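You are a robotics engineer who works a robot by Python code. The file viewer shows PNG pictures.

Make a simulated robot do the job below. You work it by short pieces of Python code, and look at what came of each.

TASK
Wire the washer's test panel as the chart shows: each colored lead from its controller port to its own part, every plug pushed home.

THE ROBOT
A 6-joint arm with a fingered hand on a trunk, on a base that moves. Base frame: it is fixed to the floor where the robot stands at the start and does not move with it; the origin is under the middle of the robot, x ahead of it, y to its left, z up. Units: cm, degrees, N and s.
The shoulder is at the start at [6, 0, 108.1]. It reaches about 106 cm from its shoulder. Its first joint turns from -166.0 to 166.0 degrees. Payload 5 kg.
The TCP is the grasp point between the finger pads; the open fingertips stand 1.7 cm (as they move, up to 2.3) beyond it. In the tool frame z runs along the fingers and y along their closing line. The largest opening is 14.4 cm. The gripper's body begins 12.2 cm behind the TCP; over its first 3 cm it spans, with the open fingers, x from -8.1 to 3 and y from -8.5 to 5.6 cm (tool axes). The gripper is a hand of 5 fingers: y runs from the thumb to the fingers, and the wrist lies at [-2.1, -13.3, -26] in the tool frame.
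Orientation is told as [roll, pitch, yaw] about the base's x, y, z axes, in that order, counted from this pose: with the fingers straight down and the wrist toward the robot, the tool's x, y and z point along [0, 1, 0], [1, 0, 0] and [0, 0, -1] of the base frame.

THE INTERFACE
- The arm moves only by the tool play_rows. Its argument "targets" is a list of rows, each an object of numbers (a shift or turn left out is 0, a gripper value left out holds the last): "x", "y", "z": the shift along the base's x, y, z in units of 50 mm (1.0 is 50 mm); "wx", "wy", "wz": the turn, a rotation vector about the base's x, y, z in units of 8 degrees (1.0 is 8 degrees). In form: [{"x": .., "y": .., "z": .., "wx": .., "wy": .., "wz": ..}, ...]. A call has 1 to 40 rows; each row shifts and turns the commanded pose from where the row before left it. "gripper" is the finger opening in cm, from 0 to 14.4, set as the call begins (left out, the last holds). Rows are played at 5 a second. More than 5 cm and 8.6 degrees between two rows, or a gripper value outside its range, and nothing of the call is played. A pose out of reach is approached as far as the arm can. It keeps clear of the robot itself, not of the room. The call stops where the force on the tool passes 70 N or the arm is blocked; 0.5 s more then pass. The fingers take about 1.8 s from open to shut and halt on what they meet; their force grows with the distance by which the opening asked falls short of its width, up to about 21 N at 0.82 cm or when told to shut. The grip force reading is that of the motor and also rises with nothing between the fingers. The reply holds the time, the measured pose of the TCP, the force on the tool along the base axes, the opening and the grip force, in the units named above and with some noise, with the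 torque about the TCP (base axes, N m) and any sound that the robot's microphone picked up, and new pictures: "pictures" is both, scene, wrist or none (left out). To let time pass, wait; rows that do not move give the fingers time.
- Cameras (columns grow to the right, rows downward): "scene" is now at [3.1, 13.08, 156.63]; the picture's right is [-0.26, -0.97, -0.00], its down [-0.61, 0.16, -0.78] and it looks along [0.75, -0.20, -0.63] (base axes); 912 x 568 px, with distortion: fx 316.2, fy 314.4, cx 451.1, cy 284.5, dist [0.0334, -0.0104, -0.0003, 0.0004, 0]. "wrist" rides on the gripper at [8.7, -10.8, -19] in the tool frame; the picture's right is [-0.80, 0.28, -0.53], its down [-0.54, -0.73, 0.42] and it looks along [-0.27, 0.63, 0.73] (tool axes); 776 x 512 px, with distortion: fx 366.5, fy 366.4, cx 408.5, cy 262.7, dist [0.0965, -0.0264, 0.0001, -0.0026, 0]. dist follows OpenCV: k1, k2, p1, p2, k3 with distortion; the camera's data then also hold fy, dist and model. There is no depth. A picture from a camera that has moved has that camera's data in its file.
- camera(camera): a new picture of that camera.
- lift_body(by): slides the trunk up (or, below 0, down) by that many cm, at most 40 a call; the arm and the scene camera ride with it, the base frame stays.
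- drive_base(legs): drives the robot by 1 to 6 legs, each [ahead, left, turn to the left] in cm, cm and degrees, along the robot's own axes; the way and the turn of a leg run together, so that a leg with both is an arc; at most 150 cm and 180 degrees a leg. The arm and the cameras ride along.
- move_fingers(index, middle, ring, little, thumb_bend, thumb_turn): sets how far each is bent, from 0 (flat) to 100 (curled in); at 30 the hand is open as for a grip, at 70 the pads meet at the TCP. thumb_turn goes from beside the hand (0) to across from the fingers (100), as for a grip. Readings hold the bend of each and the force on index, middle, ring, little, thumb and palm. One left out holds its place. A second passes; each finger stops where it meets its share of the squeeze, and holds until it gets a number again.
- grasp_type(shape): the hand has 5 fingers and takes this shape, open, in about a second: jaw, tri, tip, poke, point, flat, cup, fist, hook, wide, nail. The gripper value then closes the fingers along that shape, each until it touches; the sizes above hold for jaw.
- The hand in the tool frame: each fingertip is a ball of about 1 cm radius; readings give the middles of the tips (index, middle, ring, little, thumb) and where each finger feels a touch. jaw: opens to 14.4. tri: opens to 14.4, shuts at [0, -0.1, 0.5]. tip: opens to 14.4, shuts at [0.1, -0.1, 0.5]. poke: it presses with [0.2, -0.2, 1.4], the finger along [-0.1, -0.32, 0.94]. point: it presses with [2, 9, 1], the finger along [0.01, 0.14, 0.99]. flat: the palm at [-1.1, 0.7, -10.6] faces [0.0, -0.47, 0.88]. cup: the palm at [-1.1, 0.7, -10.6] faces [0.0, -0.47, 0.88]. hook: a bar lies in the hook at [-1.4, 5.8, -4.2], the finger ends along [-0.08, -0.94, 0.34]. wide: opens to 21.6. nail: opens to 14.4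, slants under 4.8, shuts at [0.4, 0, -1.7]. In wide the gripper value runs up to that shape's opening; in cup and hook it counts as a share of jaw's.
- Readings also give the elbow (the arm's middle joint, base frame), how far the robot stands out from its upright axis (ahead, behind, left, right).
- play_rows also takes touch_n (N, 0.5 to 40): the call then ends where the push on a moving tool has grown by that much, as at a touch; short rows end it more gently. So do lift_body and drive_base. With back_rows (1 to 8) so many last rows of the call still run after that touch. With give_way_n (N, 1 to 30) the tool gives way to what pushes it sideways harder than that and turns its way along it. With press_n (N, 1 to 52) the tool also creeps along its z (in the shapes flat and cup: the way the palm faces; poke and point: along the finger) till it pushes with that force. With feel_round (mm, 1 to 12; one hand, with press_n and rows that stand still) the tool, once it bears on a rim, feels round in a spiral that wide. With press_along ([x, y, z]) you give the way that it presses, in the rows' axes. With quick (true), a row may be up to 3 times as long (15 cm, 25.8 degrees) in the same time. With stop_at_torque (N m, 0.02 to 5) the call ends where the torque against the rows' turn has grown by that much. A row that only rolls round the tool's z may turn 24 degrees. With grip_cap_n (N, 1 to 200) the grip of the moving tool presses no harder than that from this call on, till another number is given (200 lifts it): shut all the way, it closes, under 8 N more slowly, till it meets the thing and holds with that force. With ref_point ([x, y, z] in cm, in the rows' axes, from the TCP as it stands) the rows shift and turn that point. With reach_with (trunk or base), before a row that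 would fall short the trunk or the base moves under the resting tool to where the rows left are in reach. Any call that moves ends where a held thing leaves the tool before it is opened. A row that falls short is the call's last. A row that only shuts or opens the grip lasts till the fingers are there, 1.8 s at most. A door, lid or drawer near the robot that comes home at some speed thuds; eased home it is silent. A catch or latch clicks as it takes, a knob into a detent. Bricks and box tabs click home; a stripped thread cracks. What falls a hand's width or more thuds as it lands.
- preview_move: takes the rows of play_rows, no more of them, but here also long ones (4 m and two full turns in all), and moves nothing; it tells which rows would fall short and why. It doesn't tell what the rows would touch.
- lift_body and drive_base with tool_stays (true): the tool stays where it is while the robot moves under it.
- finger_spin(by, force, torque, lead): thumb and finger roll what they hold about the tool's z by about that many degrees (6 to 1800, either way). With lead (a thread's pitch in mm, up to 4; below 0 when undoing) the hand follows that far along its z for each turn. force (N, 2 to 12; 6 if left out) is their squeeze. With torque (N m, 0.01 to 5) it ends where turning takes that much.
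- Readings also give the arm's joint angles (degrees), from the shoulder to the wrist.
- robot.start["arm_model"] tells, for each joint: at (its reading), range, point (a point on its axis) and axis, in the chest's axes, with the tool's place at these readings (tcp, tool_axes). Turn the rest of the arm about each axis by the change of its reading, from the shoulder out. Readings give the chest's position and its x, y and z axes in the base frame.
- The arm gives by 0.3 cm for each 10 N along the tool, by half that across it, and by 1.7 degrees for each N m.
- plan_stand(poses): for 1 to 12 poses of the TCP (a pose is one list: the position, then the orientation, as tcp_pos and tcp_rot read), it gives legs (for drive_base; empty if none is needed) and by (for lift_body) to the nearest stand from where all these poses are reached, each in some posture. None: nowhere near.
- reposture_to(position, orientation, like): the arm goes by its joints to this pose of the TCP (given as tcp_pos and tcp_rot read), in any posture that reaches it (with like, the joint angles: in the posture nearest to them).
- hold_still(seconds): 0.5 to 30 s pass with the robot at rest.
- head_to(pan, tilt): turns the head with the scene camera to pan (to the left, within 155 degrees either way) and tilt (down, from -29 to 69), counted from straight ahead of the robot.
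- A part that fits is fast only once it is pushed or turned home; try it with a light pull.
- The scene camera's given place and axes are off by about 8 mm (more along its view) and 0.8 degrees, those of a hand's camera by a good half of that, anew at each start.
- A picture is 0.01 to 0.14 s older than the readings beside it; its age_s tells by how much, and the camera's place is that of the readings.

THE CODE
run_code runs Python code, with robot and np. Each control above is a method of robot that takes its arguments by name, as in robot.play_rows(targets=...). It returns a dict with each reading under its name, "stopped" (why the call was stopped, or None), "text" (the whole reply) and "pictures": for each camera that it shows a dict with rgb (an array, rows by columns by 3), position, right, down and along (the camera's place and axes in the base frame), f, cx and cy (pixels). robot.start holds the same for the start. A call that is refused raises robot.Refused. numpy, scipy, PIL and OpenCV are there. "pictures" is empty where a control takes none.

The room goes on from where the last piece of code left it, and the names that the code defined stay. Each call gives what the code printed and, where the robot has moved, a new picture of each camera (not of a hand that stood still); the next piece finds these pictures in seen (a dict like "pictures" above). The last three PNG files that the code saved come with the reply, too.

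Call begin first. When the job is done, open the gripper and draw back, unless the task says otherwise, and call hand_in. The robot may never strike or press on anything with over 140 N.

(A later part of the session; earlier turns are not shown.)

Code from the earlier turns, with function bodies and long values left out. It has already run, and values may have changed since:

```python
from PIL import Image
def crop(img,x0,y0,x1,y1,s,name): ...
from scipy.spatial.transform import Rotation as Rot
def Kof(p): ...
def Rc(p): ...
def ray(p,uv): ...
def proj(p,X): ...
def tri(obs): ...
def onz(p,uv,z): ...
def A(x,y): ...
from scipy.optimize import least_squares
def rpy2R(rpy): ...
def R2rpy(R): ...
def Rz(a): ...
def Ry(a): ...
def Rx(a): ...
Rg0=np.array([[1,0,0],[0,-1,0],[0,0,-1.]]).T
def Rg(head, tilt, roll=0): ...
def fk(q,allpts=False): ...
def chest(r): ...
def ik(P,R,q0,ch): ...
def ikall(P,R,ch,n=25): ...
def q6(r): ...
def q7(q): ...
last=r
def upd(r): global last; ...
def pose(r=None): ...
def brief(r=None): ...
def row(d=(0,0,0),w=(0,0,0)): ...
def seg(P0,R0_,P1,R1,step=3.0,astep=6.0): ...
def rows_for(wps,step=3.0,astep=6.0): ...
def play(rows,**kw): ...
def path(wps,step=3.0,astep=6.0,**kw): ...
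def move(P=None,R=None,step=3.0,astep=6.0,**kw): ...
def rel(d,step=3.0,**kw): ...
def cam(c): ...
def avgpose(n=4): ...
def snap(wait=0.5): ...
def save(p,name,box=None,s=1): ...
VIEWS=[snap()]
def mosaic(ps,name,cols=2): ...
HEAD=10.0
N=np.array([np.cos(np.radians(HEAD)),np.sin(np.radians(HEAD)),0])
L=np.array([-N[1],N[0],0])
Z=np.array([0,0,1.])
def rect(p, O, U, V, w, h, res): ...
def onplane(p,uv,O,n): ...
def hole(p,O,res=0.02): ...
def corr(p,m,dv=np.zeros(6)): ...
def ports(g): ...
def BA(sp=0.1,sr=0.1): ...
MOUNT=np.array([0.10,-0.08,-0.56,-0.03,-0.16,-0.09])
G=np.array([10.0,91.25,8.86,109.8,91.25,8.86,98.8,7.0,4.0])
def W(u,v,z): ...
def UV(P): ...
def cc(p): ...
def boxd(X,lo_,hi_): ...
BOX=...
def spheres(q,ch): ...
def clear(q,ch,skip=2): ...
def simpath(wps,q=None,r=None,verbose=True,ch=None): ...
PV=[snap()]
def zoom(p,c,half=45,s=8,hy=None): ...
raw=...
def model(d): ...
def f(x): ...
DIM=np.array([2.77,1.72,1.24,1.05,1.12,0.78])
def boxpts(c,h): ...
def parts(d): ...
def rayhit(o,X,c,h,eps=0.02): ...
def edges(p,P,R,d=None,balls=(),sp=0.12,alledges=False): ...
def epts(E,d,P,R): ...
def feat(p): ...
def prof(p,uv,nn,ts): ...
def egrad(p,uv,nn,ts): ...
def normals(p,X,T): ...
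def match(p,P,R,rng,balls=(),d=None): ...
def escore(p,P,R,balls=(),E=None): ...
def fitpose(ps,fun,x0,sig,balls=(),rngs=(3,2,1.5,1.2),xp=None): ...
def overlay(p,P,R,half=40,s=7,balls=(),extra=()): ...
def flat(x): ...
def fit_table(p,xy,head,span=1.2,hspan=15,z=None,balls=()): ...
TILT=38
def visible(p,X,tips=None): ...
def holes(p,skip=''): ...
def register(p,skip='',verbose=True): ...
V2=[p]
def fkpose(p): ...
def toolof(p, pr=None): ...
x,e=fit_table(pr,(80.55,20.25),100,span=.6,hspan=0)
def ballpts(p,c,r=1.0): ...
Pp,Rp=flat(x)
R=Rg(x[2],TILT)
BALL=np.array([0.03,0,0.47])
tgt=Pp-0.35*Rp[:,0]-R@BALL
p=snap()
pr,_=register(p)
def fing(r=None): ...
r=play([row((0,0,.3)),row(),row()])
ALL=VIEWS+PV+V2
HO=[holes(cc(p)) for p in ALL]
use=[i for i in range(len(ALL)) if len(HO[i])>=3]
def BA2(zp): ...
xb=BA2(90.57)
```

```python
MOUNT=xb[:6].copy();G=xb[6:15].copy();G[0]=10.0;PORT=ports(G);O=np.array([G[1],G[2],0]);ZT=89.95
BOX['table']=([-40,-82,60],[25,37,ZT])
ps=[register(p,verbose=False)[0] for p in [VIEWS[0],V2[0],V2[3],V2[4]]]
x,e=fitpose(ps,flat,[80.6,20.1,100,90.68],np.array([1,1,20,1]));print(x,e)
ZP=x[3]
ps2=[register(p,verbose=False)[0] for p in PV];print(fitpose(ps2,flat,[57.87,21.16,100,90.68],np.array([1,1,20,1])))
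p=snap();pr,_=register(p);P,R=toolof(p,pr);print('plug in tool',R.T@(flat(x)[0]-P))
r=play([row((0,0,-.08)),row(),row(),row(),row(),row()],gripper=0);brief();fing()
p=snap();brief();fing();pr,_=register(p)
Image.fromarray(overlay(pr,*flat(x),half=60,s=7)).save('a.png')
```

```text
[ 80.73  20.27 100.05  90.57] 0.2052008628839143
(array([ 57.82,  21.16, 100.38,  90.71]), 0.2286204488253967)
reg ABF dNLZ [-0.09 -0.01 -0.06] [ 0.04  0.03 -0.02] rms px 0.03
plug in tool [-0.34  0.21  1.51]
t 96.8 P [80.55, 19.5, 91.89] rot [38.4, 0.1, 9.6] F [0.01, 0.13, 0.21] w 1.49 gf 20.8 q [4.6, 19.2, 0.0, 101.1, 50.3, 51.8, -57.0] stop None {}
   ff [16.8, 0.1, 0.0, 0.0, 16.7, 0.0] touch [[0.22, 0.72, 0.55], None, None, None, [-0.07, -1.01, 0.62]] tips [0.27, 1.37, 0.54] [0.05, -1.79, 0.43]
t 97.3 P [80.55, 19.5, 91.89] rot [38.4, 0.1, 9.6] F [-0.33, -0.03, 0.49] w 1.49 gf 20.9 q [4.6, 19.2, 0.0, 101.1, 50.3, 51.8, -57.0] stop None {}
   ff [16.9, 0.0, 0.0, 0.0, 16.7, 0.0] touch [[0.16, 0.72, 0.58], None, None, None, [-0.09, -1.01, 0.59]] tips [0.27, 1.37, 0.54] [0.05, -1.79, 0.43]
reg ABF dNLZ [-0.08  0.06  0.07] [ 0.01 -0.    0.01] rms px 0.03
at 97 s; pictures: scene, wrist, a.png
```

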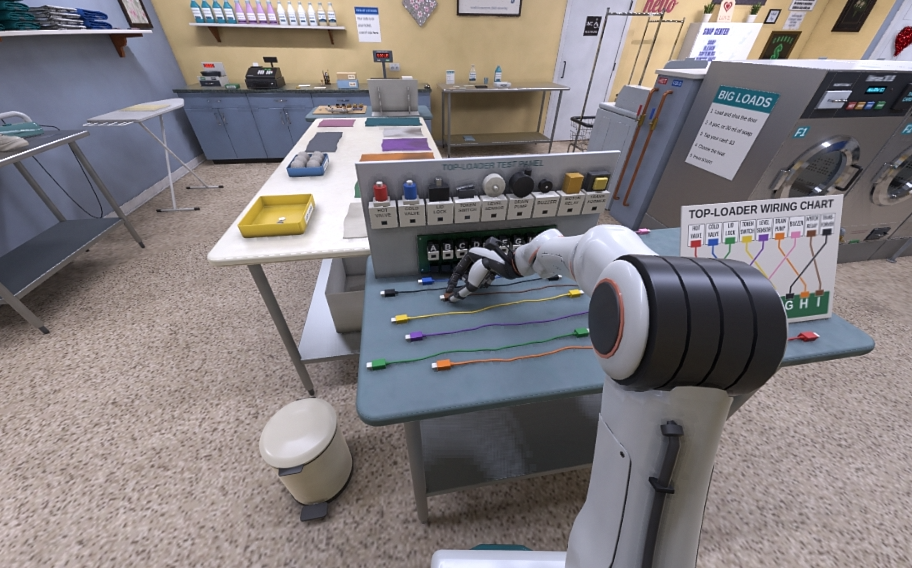

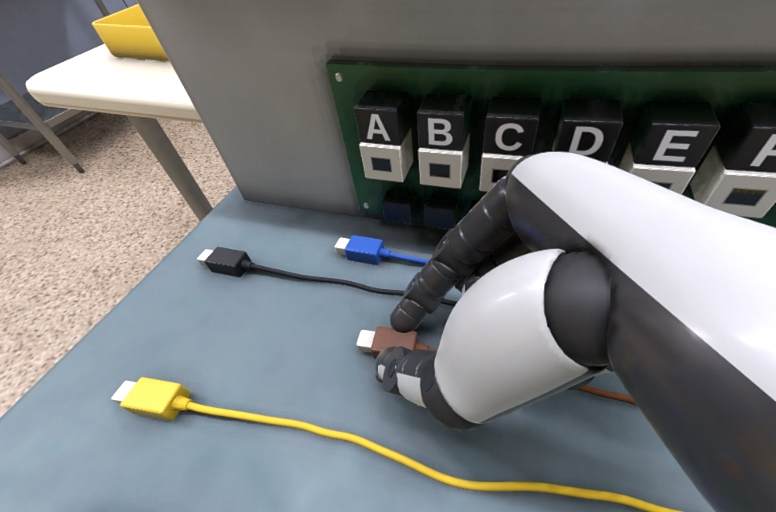

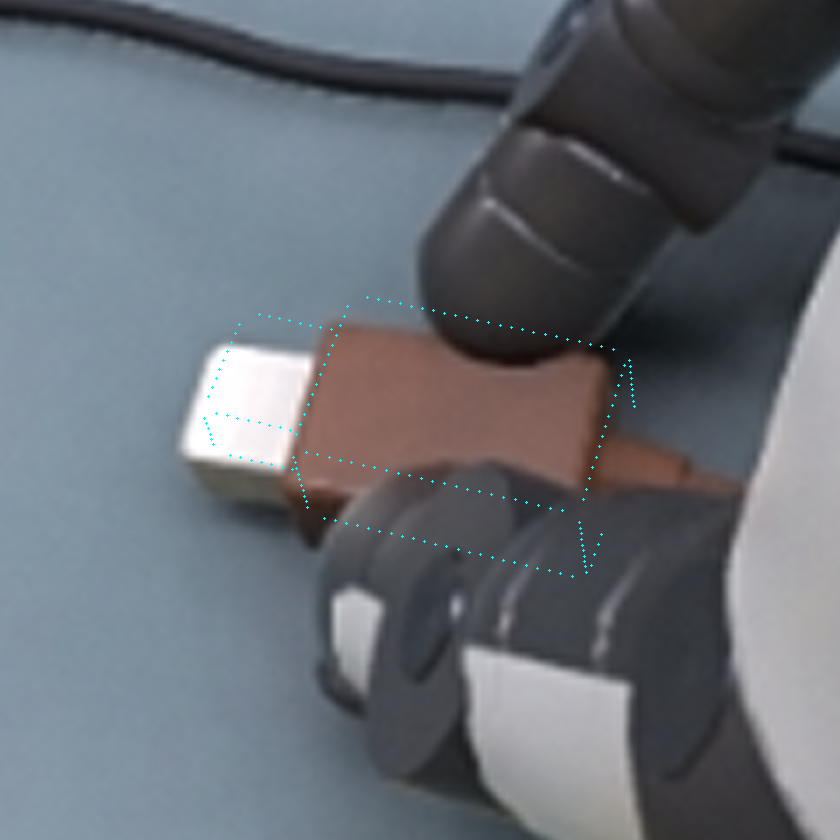

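```python
ZP=90.65
def fballs(P,R,tips):
    i,t=np.array(tips[0]),np.array(tips[4])
    return [(P+R@i,1.1),(P+R@(i+[0,.4,-1.2]),1.15),(P+R@t,1.35),(P+R@(t+[0,-.7,-1.2]),1.5),(P+R@(t+[0,-1.5,-2.5]),1.6)]
def hand_model(P,R,tilt):
    # x: plug centre in the level grip frame (ahead,left,up of TCP), then roll,pitch,yaw
    Rl=R@(Ry(-tilt)@Rg0).T
    return lambda x:(P+Rl@x[:3],Rl@Rot.from_euler('xyz',x[3:6],degrees=True).as_matrix())
def fit_hand(p,pr,x0,tilt,search=True,ysig=.04,y0=None):
    P,R=toolof(p,pr);fun=hand_model(P,R,tilt);B=fballs(P,R,p['tips']);x0=np.array(x0,float)
    if y0 is not None: x0[1]=y0
    xs=x0.copy()
    if search:
        best=[]
        for pit in (-16,-8,0,8,16):
          for yw in (-5,0,5):
            xx=x0+[0,0,0,0,pit,yw];E=edges(pr,*fun(xx),None,B,sp=.25)
            for da in np.arange(-.45,.46,.15):
                for dz in np.arange(-.6,.61,.15):
                    xx=x0+[da,0,dz,0,pit,yw];best.append((escore(pr,*fun(xx),E=E),tuple(xx)))
        xs=np.array(max(best)[1])
    xp=xs.copy();xp[1]=x0[1];xp[3]=x0[3]
    x,e=fitpose([pr],fun,xs,np.array([.5,ysig,.5,6,15,8]),B,rngs=(2,1.5,1.2,1.2),xp=xp)
    return x,e,fun,B
pg=p;prg=pr
xh,e,fun,B=fit_hand(p,pr,[.8,.15,-1.2,0,0,4],TILT);print(xh,e,fun(xh)[0]);ims=[overlay(pr,*fun(xh),balls=B)]
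rel([0,0,3],step=.6);p=snap();brief();fing();pr,_=register(p)
xh2,e,fun,B=fit_hand(p,pr,xh,TILT);print(xh2,e);ims.append(overlay(pr,*fun(xh2),balls=B));mosaic(ims,'a.png')
```

```text
[ 0.75  0.1  -1.16 -4.93 -2.38  6.58] 0.19785285111600703 [80.43 20.25 90.71]
t 99.3 P [80.69, 19.5, 94.94] rot [38.4, 0.1, 9.6] F [-0.15, -0.2, 0.01] w 1.49 gf 21.7 q [4.5, 17.2, 0.0, 99.2, 46.3, 53.8, -52.8] stop None {}
   ff [17.7, 0.0, 0.0, 0.0, 16.8, 0.0] touch [[0.12, 0.75, 0.64], None, None, None, [0.06, -1.09, 0.52]] tips [0.13, 1.38, 0.43] [0.17, -1.78, 0.42]
reg 1234AB dNLZ [-0.14 -0.   -0.03] [ 0.   -0.02  0.02] rms px 0.09
[ 0.77  0.05 -1.28 -3.17 -2.32  0.25] 0.2174185361073294
at 99 s; pictures: scene, wrist, a.png
```

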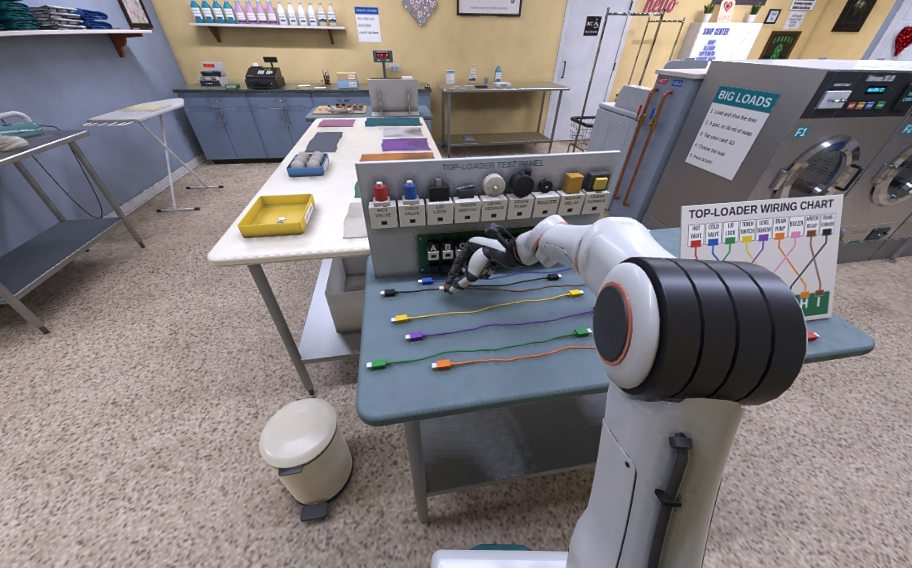

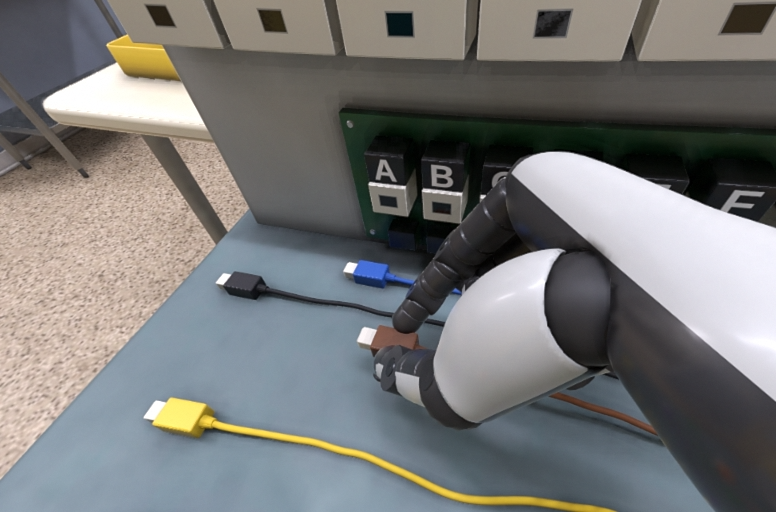

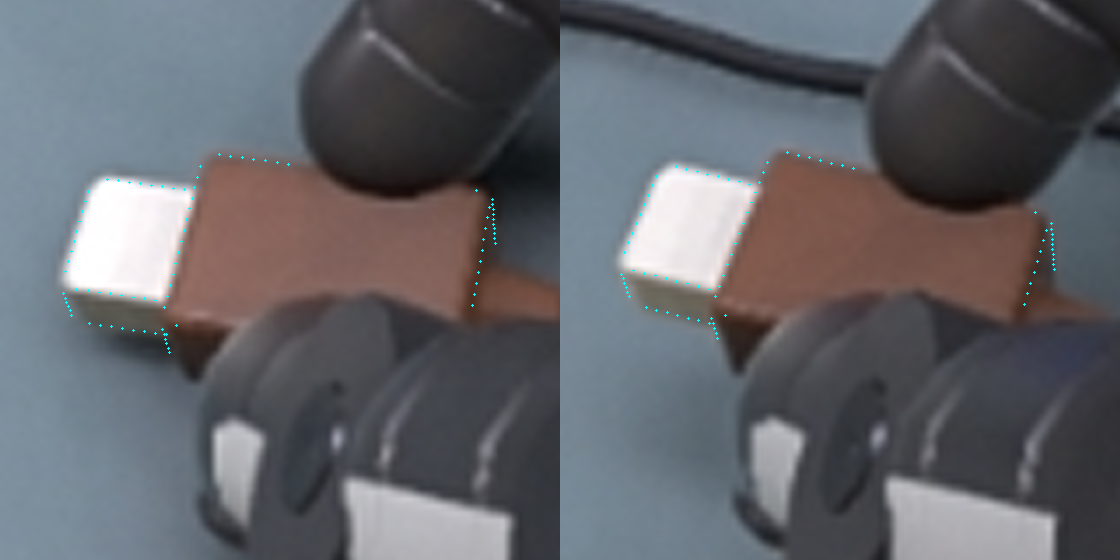

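```python
wps=[(W(-12,12,101),Rg(90,TILT)),(W(-14,2,103),Rg(10,TILT)),(W(-12,-16,101),None),(W(-8,-16,99.7),None)]
q,e,j,cl=simpath(wps)
path(wps[:2],step=2,astep=5);brief();fing();p1=snap()
path(wps[2:],step=1.5);p=snap();brief();fing();pr,_=register(p)
xh2,e,fun,B=fit_hand(p,pr,xh2,TILT,y0=.1);print(xh2,e);mosaic([overlay(pr,*fun(xh2),balls=B)],'a.png',1);save(p1,'b.png')
```

```text
sim [-12.  12. 101.] [  4.   4. 107.  42.  48. -37.] err 0.00 jump 9 {'low': (4.6, 'h5')}
  sim [-14.   2. 103.] [-20.  -3. 112. -73.  65. 122.] err 0.00 jump 21 {}
  sim [-12. -16. 101.] [  4.   2. 109. -63.  42. 113.] err 0.00 jump 21 {}
  sim [ -8.  -16.   99.7] [  3.   8. 103. -64.  42. 115.] err 0.00 jump 21 {}
t 104.3 P [77.25, 8.4, 102.9] rot [37.8, -0.2, -80.0] F [0.1, -0.1, -0.8] w 1.77 gf 9.2 q [-20.1, -2.9, 0.0, 111.8, -73.1, 65.5, 121.8] stop None {}
   ff [7.0, 0.0, 0.0, 0.0, 6.7, 0.0] touch [[-0.04, 0.8, 0.6], None, None, None, [-0.19, -0.97, 0.66]] tips [0.06, 1.52, 0.54] [0.0, -1.9, 0.4]
t 109.6 P [86.4, -8.11, 99.75] rot [37.8, -0.2, -79.9] F [0.0, -0.25, 0.04] w 1.53 gf 9.1 q [2.2, 8.6, 0.0, 103.3, -64.9, 43.1, 115.0] stop None {}
   ff [7.2, 0.0, 0.1, 0.0, 6.8, 0.1] touch [[-0.01, 0.84, 0.7], None, None, None, [-0.1, -0.98, 0.59]] tips [0.06, 1.52, 0.54] [0.1, -1.85, 0.4]
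reg 6789GHI dNLZ [0.11 0.03 0.12] [ 0.03 -0.03 -0.05] rms px 0.08
[ 0.72  0.07 -1.36 -4.11 -3.18  3.64] 0.21668634338394793
at 110 s; pictures: scene, wrist, a.png, b.png
```

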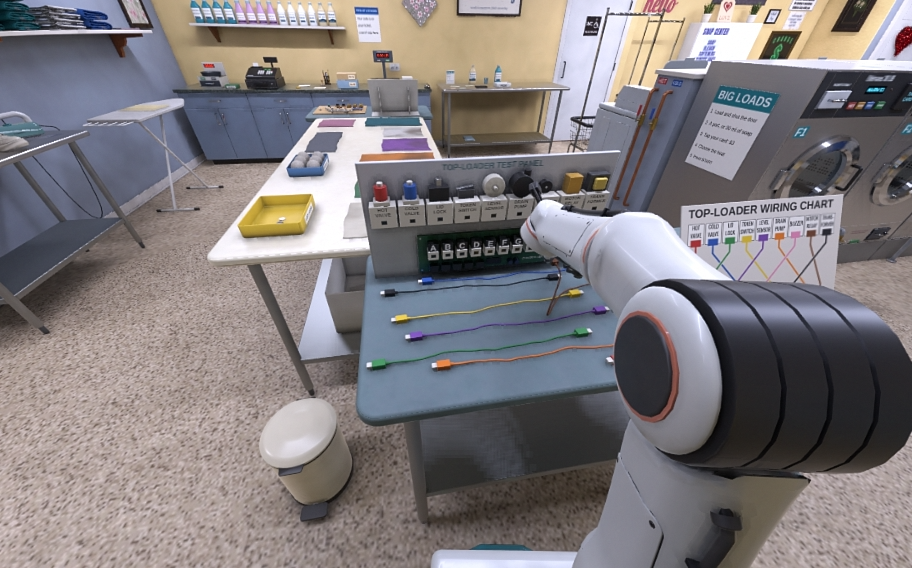

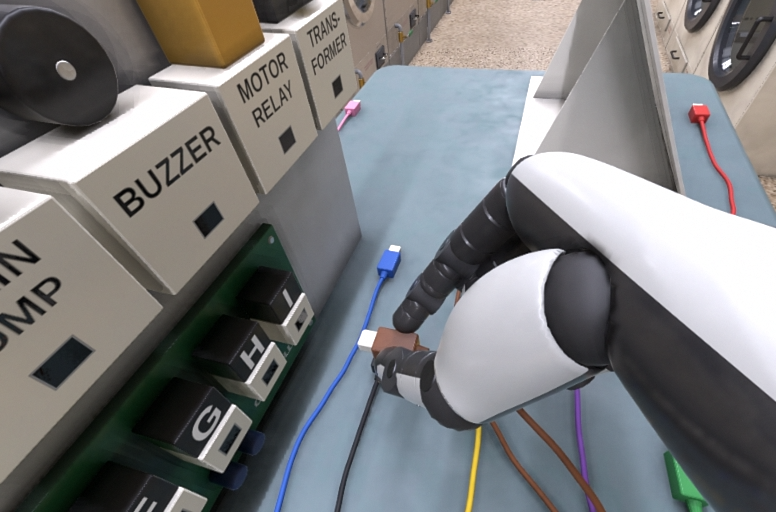

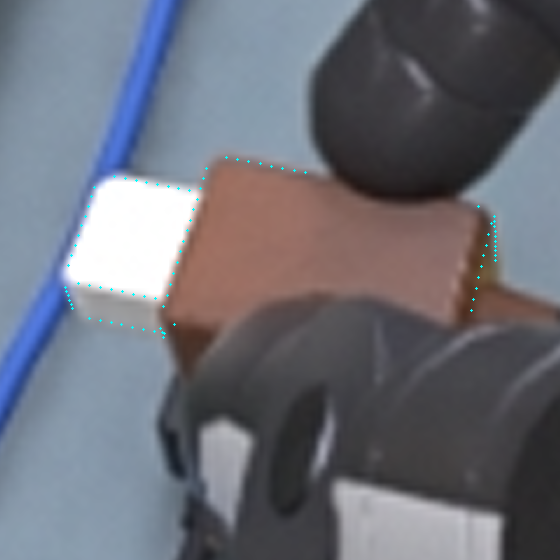

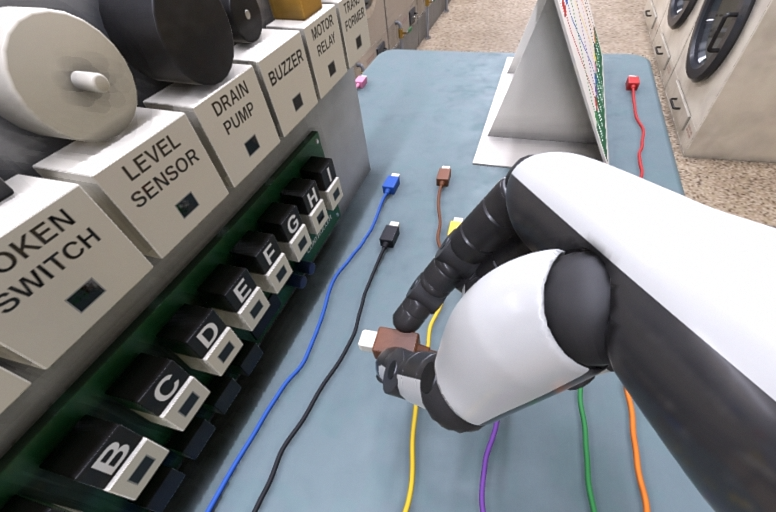

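```python
TIPX=DIM[0]/2+DIM[3];RP=Rz(HEAD);DONE=''
HOLD=dict(x=xh2,tilt=TILT,y0=0.1)
def holeoutline(n):
    t=np.linspace(-1,1,9);a,b=.665,.475
    return np.array([PORT[n]+L*a*s+Z*b*k for s in t for k in(-1,1)]+[PORT[n]+L*a*k+Z*b*s for s in t for k in(-1,1)])
def measure(n,search=False,p=None,skipself=False):
    p=p or snap();pr,dv=register(p,skip=DONE+(n if skipself else ''),verbose=False)
    x,e,fun,B=fit_hand(p,pr,HOLD['x'],HOLD['tilt'],search=search,y0=HOLD['y0']);HOLD['x']=x
    Pp,Rp=fun(x);tip=Pp+Rp[:,0]*TIPX;d=tip-PORT[n];ang=Rot.from_matrix(RP.T@Rp).as_euler('xyz',degrees=True)
    m=dict(p=p,pr=pr,Pp=Pp,Rp=Rp,tip=tip,err=np.array([d@N,d@L,d[2]]),ang=ang,im=overlay(pr,Pp,Rp,balls=B,extra=[holeoutline(n)]),reg=dv is not None)
    print('  meas',n,'tip uvz',m['err'],'rpy',ang.round(1),'inhand',x,'e %.2f'%e,'reg',dv is not None,'gf',last['grasp_force'],'F',(RP.T@np.array(last['mean force'])) if 'mean force' in last else '')
    return m
def shift(d,w=(0,0,0),about=None,step=1.0,astep=2.5,**kw):
    # shift point 'about' by d while turning by w (deg rotvec) about it
    d=np.array(d,float);w=np.array(w,float)
    if about is not None:
        a=pose()[0]-about;d=d+Rot.from_rotvec(w,degrees=True).apply(a)-a
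    n=int(max(1,np.ceil(np.linalg.norm(d)/step),np.ceil(np.linalg.norm(w)/astep)))
    return play([row(d/n,w/n)]*n,**kw)
def align(m,n,stand,gain=(0.5,1,1),off=(0,0)):
    w=RP@(-m['ang']*np.array(gain));d=PORT[n]-stand*N+off[0]*L+off[1]*Z-m['tip']
    return shift(d,w,about=m['tip'])
m=measure('I',p=p);align(m,'I',1.5);m=measure('I');ims=[m['im']]
align(m,'I',.6,gain=(0,.7,.7));m=measure('I');ims.append(m['im']);mosaic(ims,'a.png');brief();print(clear(q6(last),chest(last))[:3])
```

```text
meas I tip uvz [-4.68  0.42 -0.02] rpy [-4.4 -3.   3.6] inhand [ 0.72  0.07 -1.36 -4.2  -3.17  3.61] e 0.22 reg True gf 9.1 F [-0.04 -0.25  0.04]
  meas I tip uvz [-1.62 -0.01 -0.23] rpy [-6.9  0.7  0.4] inhand [ 0.7   0.03 -1.4  -9.05 -2.41  3.74] e 0.23 reg True gf 9.0 F [ 0.28  0.06 -0.59]
  meas I tip uvz [-0.58 -0.12  0.1 ] rpy [-4.4  1.5  0.1] inhand [ 0.69  0.03 -1.39 -6.35 -1.15  3.71] e 0.28 reg True gf 9.8 F [-0.05 -0.03 -0.03]
t 112.8 P [90.59, -7.6, 99.94] rot [35.1, 1.9, -83.5] F [-0.04, -0.04, -0.03] w 1.58 gf 9.8 q [0.9, 17.1, 0.0, 90.0, -60.8, 52.7, 107.3] stop None {}
[(3.9, 'low', 'h2'), (3.9, 'parts', 'h14'), (6.4, 'plate', 'h2')]
at 113 s; pictures: scene, wrist, a.png
```

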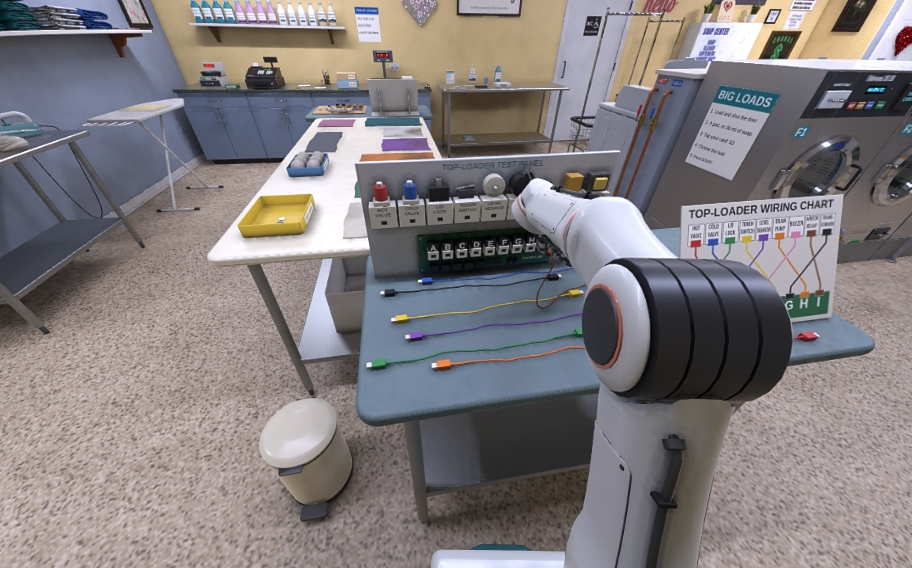

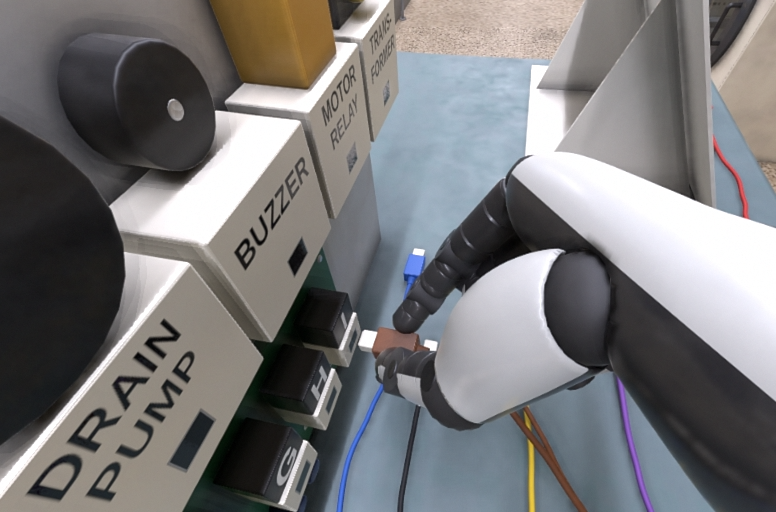

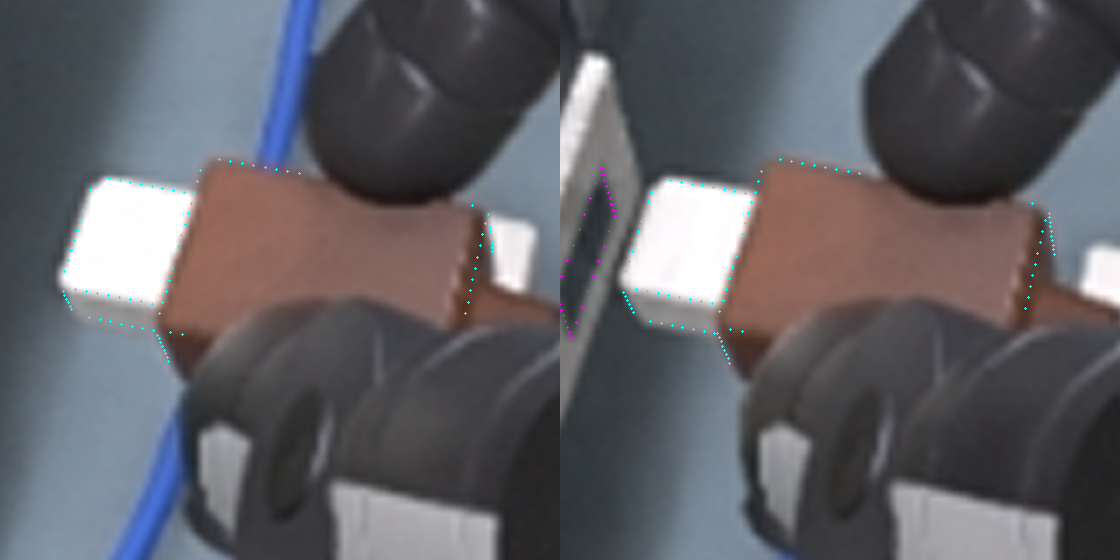

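```python
def match(p,P,R,rng,balls=(),d=None):
    d=DIM if d is None else d
    E=edges(p,P,R,d,balls,alledges=True);uv,nn=normals(p,*epts(E,d,P,R));ts=np.arange(-rng,rng+.01,.2)
    g=egrad(p,uv,nn,ts);gw=g*np.exp(-.5*(ts/rng)**2);i=gw.argmax(1);pk=g[np.arange(len(i)),i]
    wgt=np.clip(g-.7*pk[:,None],0,None)*(np.abs(ts[None]-ts[i][:,None])<1.2);t=(wgt*ts).sum(1)/(wgt.sum(1)+1e-9)
    w=np.clip(pk/8,0,1)*(i>0)*(i<len(ts)-1)
    return E,uv+nn*t[:,None],nn,w
# refine sizes on table views
items=[(register(PV[0],verbose=False)[0],(57.82,21.16)),(register(PV[1],verbose=False)[0],(57.82,21.16)),(register(PV[2],verbose=False)[0],(57.82,21.16)),(register(V2[3],verbose=False)[0],(80.7,20.2)),(register(V2[3],verbose=False)[0],(71.7,31.9)),(register(V2[4],verbose=False)[0],(71.7,31.9)),(register(V2[4],verbose=False)[0],(80.7,20.2)),(register(VIEWS[5],verbose=False)[0],(81.7,36.5))]
xs=[fit_table(p,xy,100,span=.6,hspan=0)[0] for p,xy in items];print(np.array(xs))
y=np.r_[DIM,np.array(xs)[:,:3].ravel()]
for it in range(3):
    Ms=[match(p,*flat(np.r_[y[6+3*i:9+3*i],ZP]),1.5,d=y[:6]) for i,(p,_) in enumerate(items)]
    def f(y): return np.concatenate([((proj(p,epts(E,y[:6],*flat(np.r_[y[6+3*i:9+3*i],ZP]))[0])-m_)*nn).sum(1)*w/.5 for i,((p,_),(E,m_,nn,w)) in enumerate(zip(items,Ms))])
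    s=least_squares(f,y,loss='soft_l1');y=s.x;print(y[:6],np.median(np.abs(s.fun))*.5)
DIM=y[:6].copy();TIPX=DIM[0]/2+DIM[3]
ims=[]
for pit in (-8,0,8,16):
    HOLD['x']=np.array([.69,.1,-1.35,0,pit,3.7]);p=m['p'];pr=m['pr'];P,R=toolof(p,pr);fun=hand_model(P,R,TILT);B=fballs(P,R,p['tips'])
    x,e=fitpose([pr],fun,HOLD['x'],np.array([.5,.04,.5,10,15,8]),B,rngs=(3,2.5,2,1.5,1.2,1.2));print(x,e,escore(pr,*fun(x),E=edges(pr,*fun(x),None,B,alledges=True)));ims.append(overlay(pr,*fun(x),balls=B))
mosaic(ims,'a.png')
```

```text
[[ 57.83  21.17  99.99  90.65]
 [ 57.85  21.17 100.56  90.65]
 [ 57.85  21.17 100.64  90.65]
 [ 80.69  20.24 100.26  90.65]
 [ 71.59  31.89 102.5   90.65]
 [ 71.59  31.87 102.54  90.65]
 [ 80.72  20.25 101.04  90.65]
 [ 81.82  36.47 100.12  90.65]]
[2.73 1.74 1.26 1.09 1.16 0.76] 0.2039539350136263
[2.73 1.74 1.26 1.1  1.17 0.76] 0.1960734286242418
[2.73 1.74 1.26 1.1  1.17 0.76] 0.1943255966639848
[ 0.7   0.03 -1.4  -5.3   3.1   1.53] 0.18001627535155937 4.134685
[ 0.7   0.03 -1.4  -5.35  3.1   1.33] 0.1620675164014725 4.1167464
[ 0.7   0.03 -1.4  -5.35  3.13  1.32] 0.16483253469428763 4.1161532
[ 0.7   0.03 -1.4  -5.35  3.14  1.3 ] 0.16531869943693406 4.1157975
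at 113 s; pictures: a.png
```

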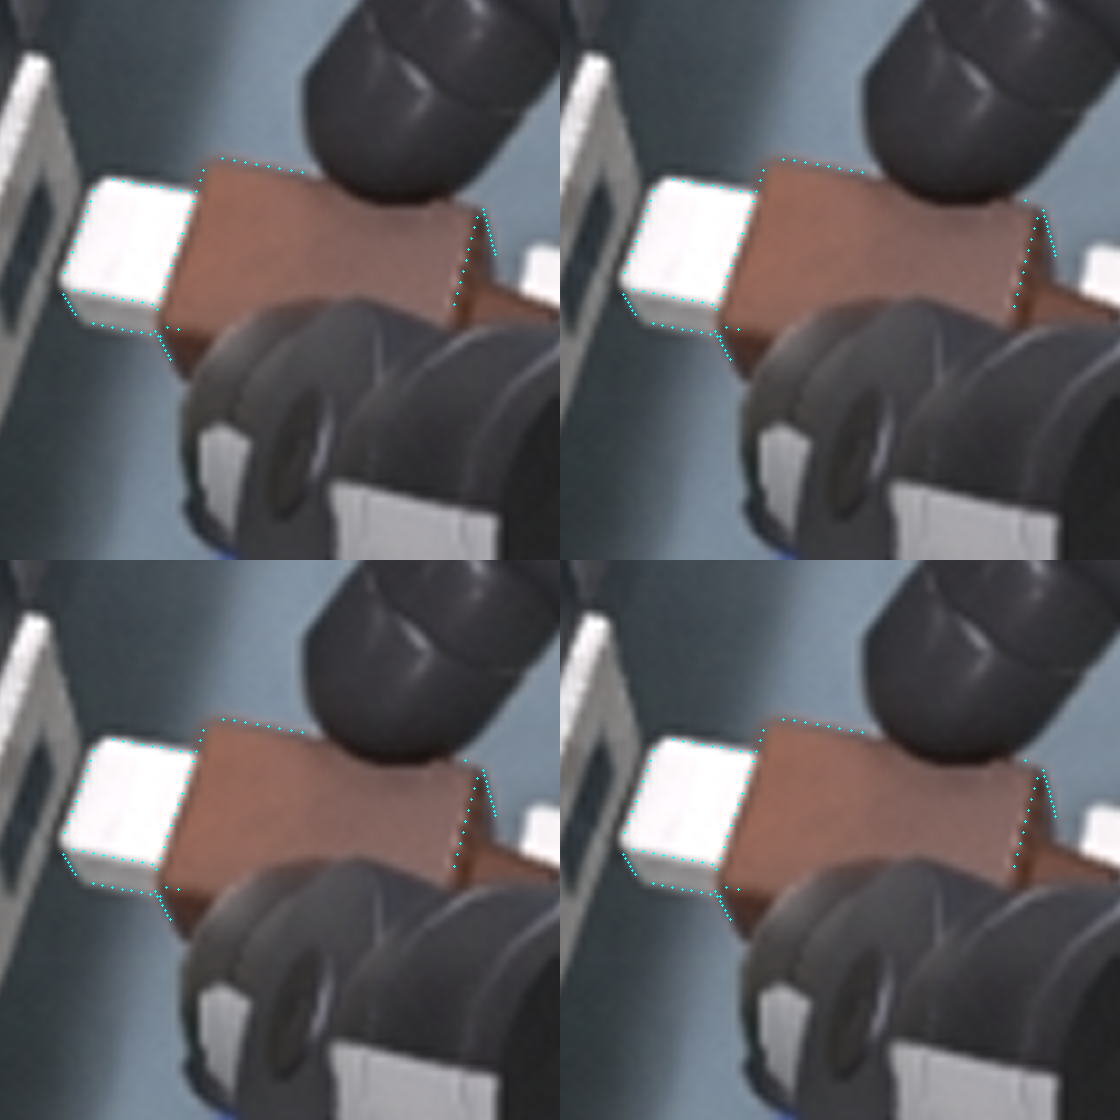

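```python
def fit_hand(p,pr,x0,tilt,search=True,ysig=.04,y0=None):
    P,R=toolof(p,pr);fun=hand_model(P,R,tilt);B=fballs(P,R,p['tips']);x0=np.array(x0,float)
    if y0 is not None: x0[1]=y0
    xs=x0.copy()
    if search:
        best=[]
        for pit in (-16,-8,0,8,16):
          for yw in (-5,0,5):
            xx=x0+[0,0,0,0,pit,yw];E=edges(pr,*fun(xx),None,B,sp=.25,alledges=True)
            for da in np.arange(-.45,.46,.15):
                for dz in np.arange(-.6,.61,.15):
                    xx=x0+[da,0,dz,0,pit,yw];best.append((escore(pr,*fun(xx),E=E),tuple(xx)))
        xs=np.array(max(best)[1])
    xp=xs.copy();xp[1]=x0[1];xp[3]=0;xp[5]=0
    x,e=fitpose([pr],fun,xs,np.array([.5,ysig,.5,6,15,8]),B,rngs=(2.5,2,1.5,1.2,1.2),xp=xp)
    return x,e,fun,B
HOLD['x']=x;m=measure('I',p=m['p']);align(m,'I',.4,gain=(.4,1,1));m=measure('I')
if np.abs(m['err'][1:]).max()>.06: align(m,'I',.3,gain=(0,0,0));m=measure('I')
ims=[m['im']]
r=rel(N*1.0,step=.06,touch_n=2.5);print(r['text'][-300:]);brief();fing()
m=measure('I',skipself=True);ims.append(m['im']);mosaic(ims,'a.png')
```

```text
meas I tip uvz [-0.55 -0.21 -0.1 ] rpy [-3.3  5.9 -2. ] inhand [ 0.7   0.03 -1.4  -5.2   3.15  1.49] e 0.18 reg True gf 9.8 F [-0.05 -0.03 -0.03]
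  meas I tip uvz [-0.42  0.04 -0.12] rpy [-1.5 -0.2 -0.2] inhand [ 0.71  0.03 -1.41 -5.11  2.97  1.44] e 0.25 reg True gf 9.9 F [0.01 0.07 0.2 ]
  meas I tip uvz [-0.18 -0.1   0.06] rpy [-0.7 -0.9 -0.2] inhand [ 0.74 -0.   -1.45 -4.35  2.23  1.44] e 0.26 reg True gf 9.1 F [-0.07  0.12  0.09]
STOP: stopped in row 8: the force on the tool changed by as much as was asked; the commanded pose now lies on the row's line, as far along as the tool got
.9]
chest position: [11.91, 4.07, 96.18]
chest axes: [[1.0, -0.0012, -0.001], [0.0012, 1.0, -0.0002], [0.001, 0.0002, 1.0]]
head pan, tilt: [0.0, 37.9]
stopped in row 8: the force on the tool changed by as much as was asked; the commanded pose now lies on the row's line, as far along as the tool got
t 117.6 P [90.94, -7.68, 99.82] rot [40.9, 3.6, -81.4] F [-2.3, -1.2, 0.6] w 1.31 gf 12.6 q [2.4, 14.9, 0.0, 95.2, -60.5, 42.5, 115.7] stop stopped in row 8: the force on the tool changed by as much as was asked; the commanded pose now lies on the row's line, as far along as the tool got {}
   ff [10.3, 0.0, 0.0, 0.0, 9.0, 0.1] touch [[0.0, 0.79, 0.61], None, None, None, [-0.26, -0.91, 0.73]] tips [0.11, 1.55, 0.64] [0.01, -1.77, 0.38]
  meas I tip uvz [ 0.08 -0.07 -0.02] rpy [-0.6  0.2 -0.6] inhand [ 0.74  0.02 -1.51 -4.17  3.33  1.05] e 0.24 reg True gf 20.8 F [-2.41 -0.02  0.18]
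at 118 s; pictures: scene, wrist, a.png
```

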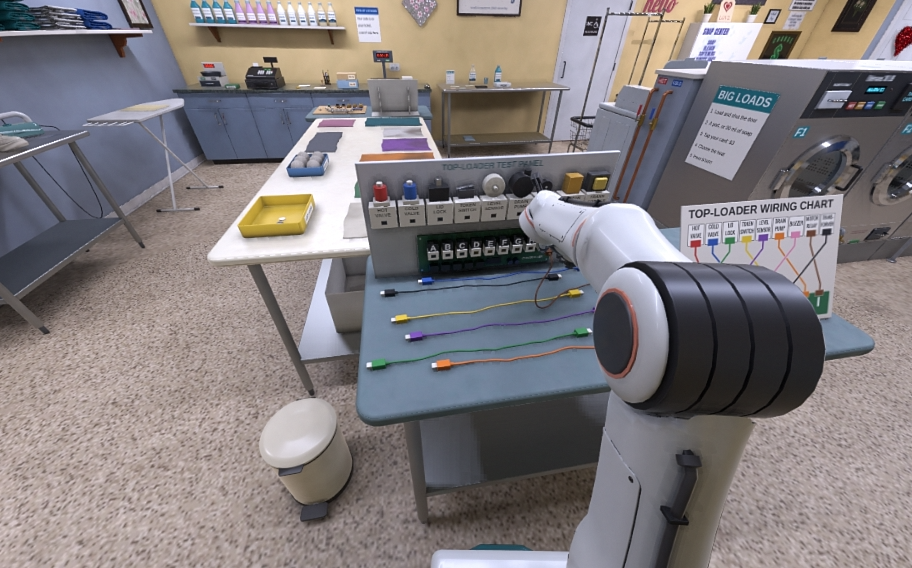

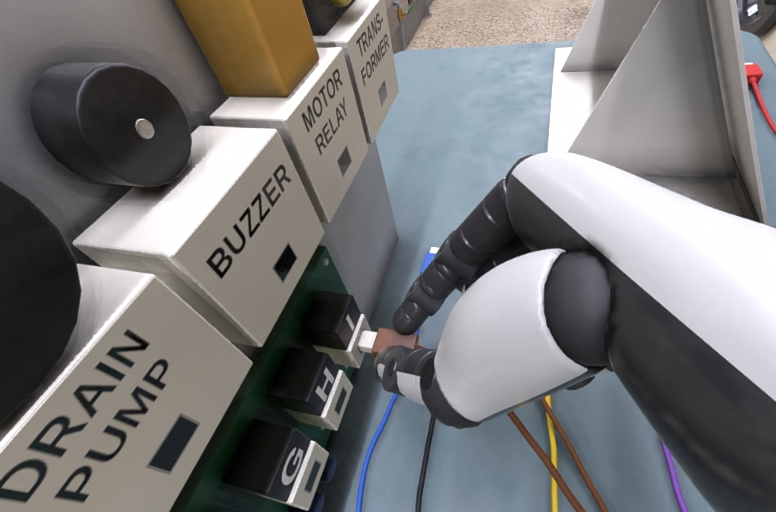

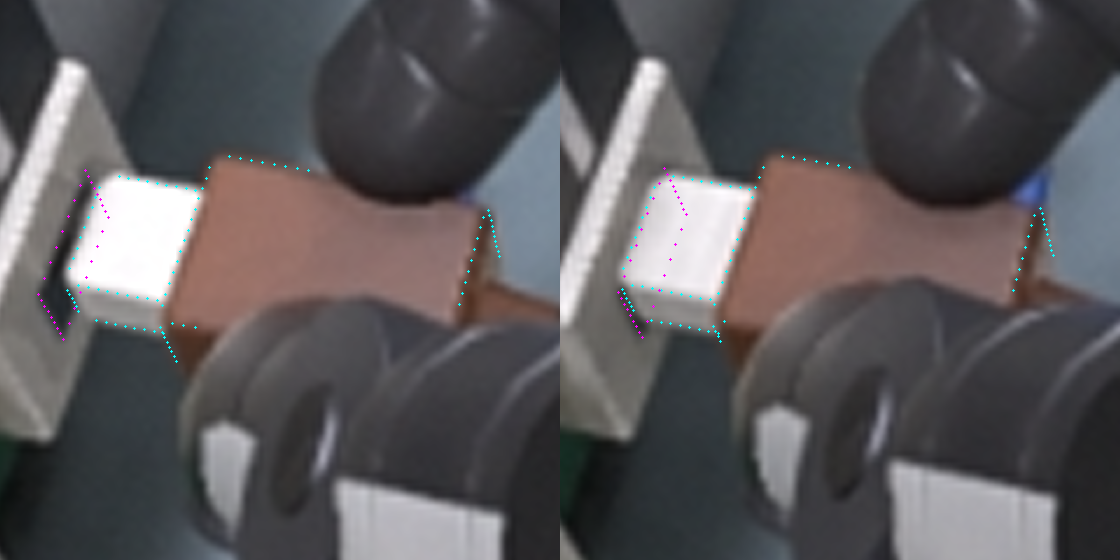

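```python
def measure(n,search=False,p=None,skipself=False,quiet=False):
    p=p or snap();pr,dv=register(p,skip=DONE+(n if skipself else ''),verbose=False)
    x,e,fun,B=fit_hand(p,pr,HOLD['x'],HOLD['tilt'],search=search,y0=HOLD['y0'],ysig=.005);HOLD['x']=x
    Pp,Rp=fun(x);tip=Pp+Rp[:,0]*TIPX;d=tip-PORT[n];ang=Rot.from_matrix(RP.T@Rp).as_euler('xyz',degrees=True)
    m=dict(p=p,pr=pr,Pp=Pp,Rp=Rp,tip=tip,err=np.array([d@N,d@L,d[2]]),ang=ang,im=overlay(pr,Pp,Rp,balls=B,extra=[holeoutline(n)]),reg=dv is not None,e=e)
    if not quiet: print('  meas',n,'tip',m['err'],'rpy',ang.round(1),'hand',x,'e %.2f'%e,'' if dv is not None else 'NOREG','gf',last['grasp_force'],'F',(RP.T@np.array(last['mean force'])).round(1) if 'mean force' in last else '')
    return m
HOLD['y0']=0.13
m=measure('I',p=m['p'],skipself=True)
shift(-.3*N);m=measure('I',skipself=True)
for k in range(3):
    if np.abs(m['err'][1:]).max()<.05: break
    align(m,'I',.25,gain=(0,0,0));m=measure('I',skipself=True)
ims=[m['im']]
r=rel(N*.9,step=.06,touch_n=2.5);brief();fing()
m=measure('I',skipself=True);ims.append(m['im']);mosaic(ims,'a.png')
```

```text
meas I tip [ 0.03 -0.03  0.09] rpy [-1.   1.5 -1.9] hand [ 0.69  0.13 -1.35 -4.73  4.47 -0.35] e 0.26  gf 20.8 F [-2.4 -0.   0.2]
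STOP: stopped in row 1: the held thing left the tool; the commanded pose is now the measured one
  meas I tip [-0.47  0.14  0.66] rpy [  3.4 -21.6   1.5] hand [  0.63   0.13  -1.73  -0.33 -18.34   4.46] e 0.04  gf 20.5 F [ 0.2 -0.2  0.5]
  meas I tip [-0.27 -0.05  0.14] rpy [  1.9 -21.8  -0.5] hand [  0.64   0.13  -1.66  -1.87 -18.63   2.56] e 0.05  gf 20.8 F [-0.1  0.1  0.2]
  meas I tip [-0.28 -0.03  0.17] rpy [  2.6 -22.6  -0.3] hand [  0.61   0.13  -1.5   -1.26 -19.42   2.73] e 0.04  gf 20.7 F [ 0.2  0.2 -0.2]
  meas I tip [-0.35  0.05  0.34] rpy [  3.7 -22.6  -0.1] hand [  0.51   0.13  -1.14  -0.08 -19.48   2.94] e 0.03  gf 21.1 F [ 0.2  0.4 -0.1]
t 126.7 P [92.04, -7.44, 98.98] rot [41.2, 3.6, -81.5] F [-0.4, 0.7, 0.3] w 0.0 gf 20.6 q [2.2, 16.8, 0.0, 94.0, -61.2, 42.0, 116.9] stop None {}
   ff [0.1, 0.0, 0.0, 0.1, 0.0, 0.0] touch None tips [0.22, 0.72, 0.58] [0.02, -0.84, 0.38]
  meas I tip [0.64 0.01 0.35] rpy [ 11.6 -19.6   0.6] hand [  0.46   0.13  -1.02   7.9  -16.36   3.41] e 0.20  gf 21.3 F [-0.1 -0.6 -0.2]
at 127 s; pictures: scene, wrist, a.png
```

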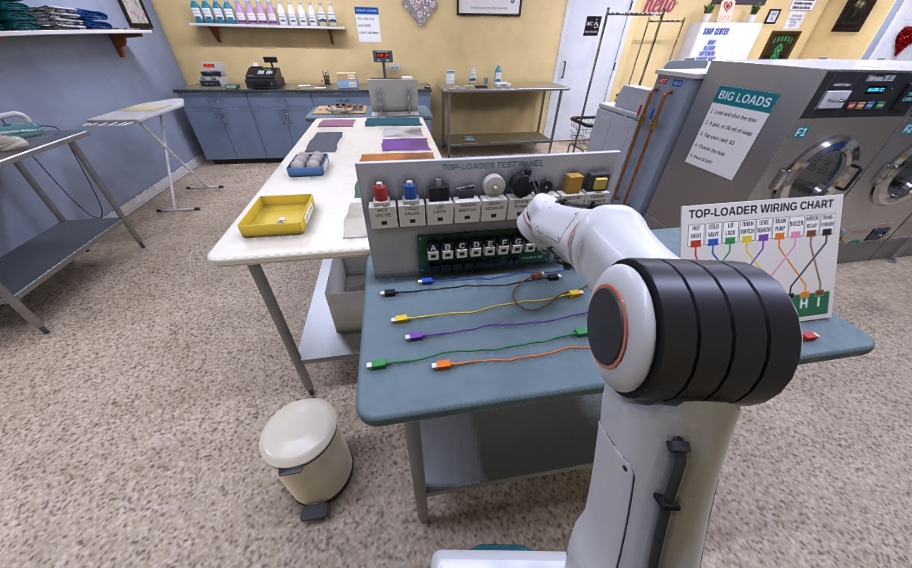

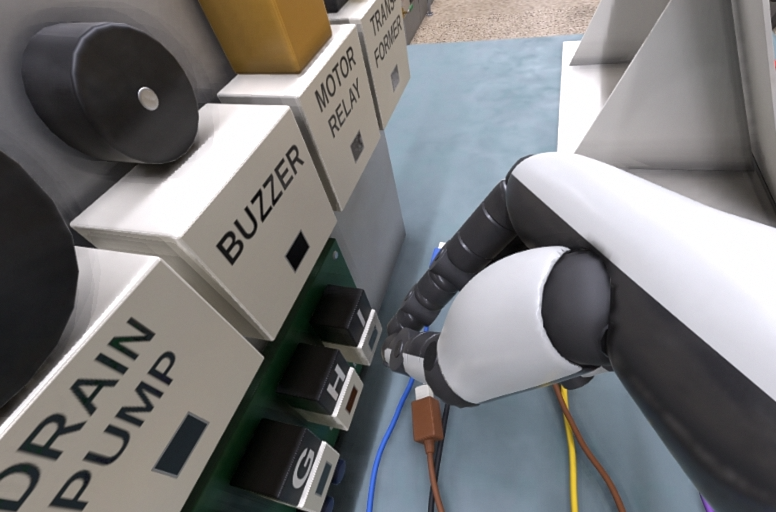

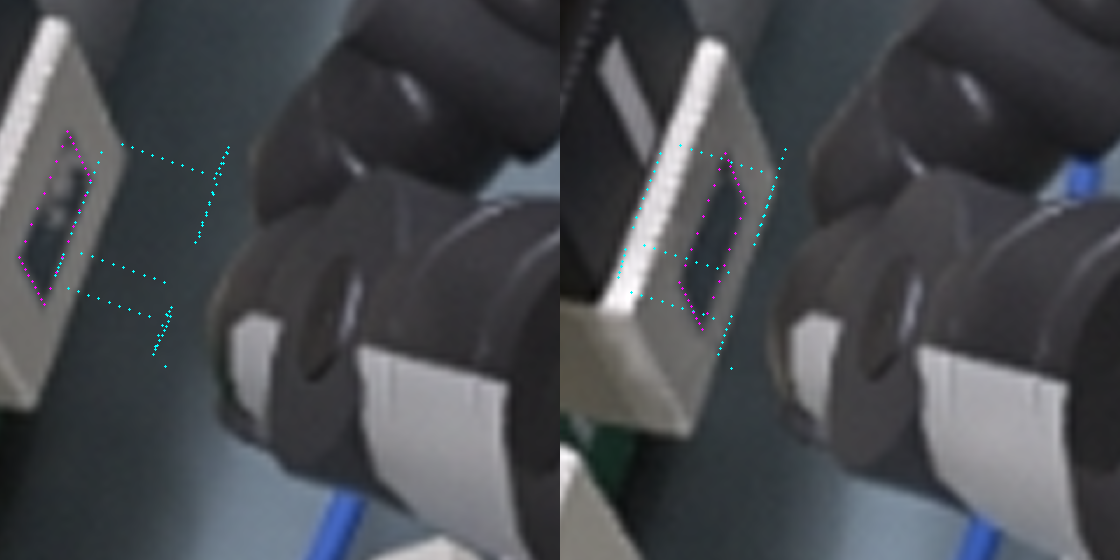

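```python
class Stop(Exception): pass
def play(rows,ok=False,**kw):
    for i in range(0,len(rows),40):
        r=upd(robot.play_rows(targets=rows[i:i+40],**kw))
        if r['stopped']:
            if ('as was asked' in r['stopped']) or ok: break
            brief();raise Stop(r['stopped'])
    return r
def safe(wps,minc=1.0,ignore=('table',),**kw):
    q,e,j,cl=simpath(wps,verbose=False)
    bad={k:v for k,v in cl.items() if v[0]<minc and not(k in ignore and v[0]>-.3)}
    if e>.15 or bad or j>45:
        simpath(wps);raise Stop('unsafe err %.2f jump %d %s'%(e,j,bad))
    return path(wps,**kw)
safe([(W(-10,-16,101),Rg(10,TILT)),(W(-20,-5,106),Rg(30,TILT))]);p=snap();save(p,'b.png')
r=upd(robot.grasp_type(shape='nail'));play([row()],gripper=3.0);brief();fing()
safe([(W(-28,10,102),Rg(90,TILT)),(W(-32,14,96),Rg(100,TILT))]);p=snap();pr,_=register(p);brief();fing()
x,e=fit_table(pr,(57.85,21.17),100,span=.5,hspan=0);print(x,e)
```

```text
t 134.2 P [72.5, 0.47, 105.75] rot [37.8, -0.1, -60.2] F [-0.06, -0.02, 0.12] w 3.08 gf 0.0 q [1.2, -19.6, 0.0, 123.1, -40.2, 36.0, 83.0] stop None {}
   ff [0.0, 0.0, 0.0, 0.1, 0.2, 0.0] touch None tips [0.44, 2.5, -1.63] [0.29, -2.61, -1.81]
reg ABCDEFG dNLZ [-0.07 -0.11  0.06] [-0.03 -0.02 -0.06] rms px 0.02
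t 138.0 P [57.39, 17.13, 96.18] rot [38.1, -0.1, 10.1] F [-0.11, 0.32, -0.05] w 3.0 gf 0.1 q [12.7, -19.4, 0.0, 136.8, 44.0, 61.3, -61.3] stop None {}
   ff [0.0, 0.1, 0.0, 0.1, 0.1, 0.0] touch None tips [0.44, 2.5, -1.63] [0.29, -2.61, -1.81]
[57.84 21.13 99.64 90.65] 0.11625719619261182
at 138 s; pictures: scene, wrist, b.png
```

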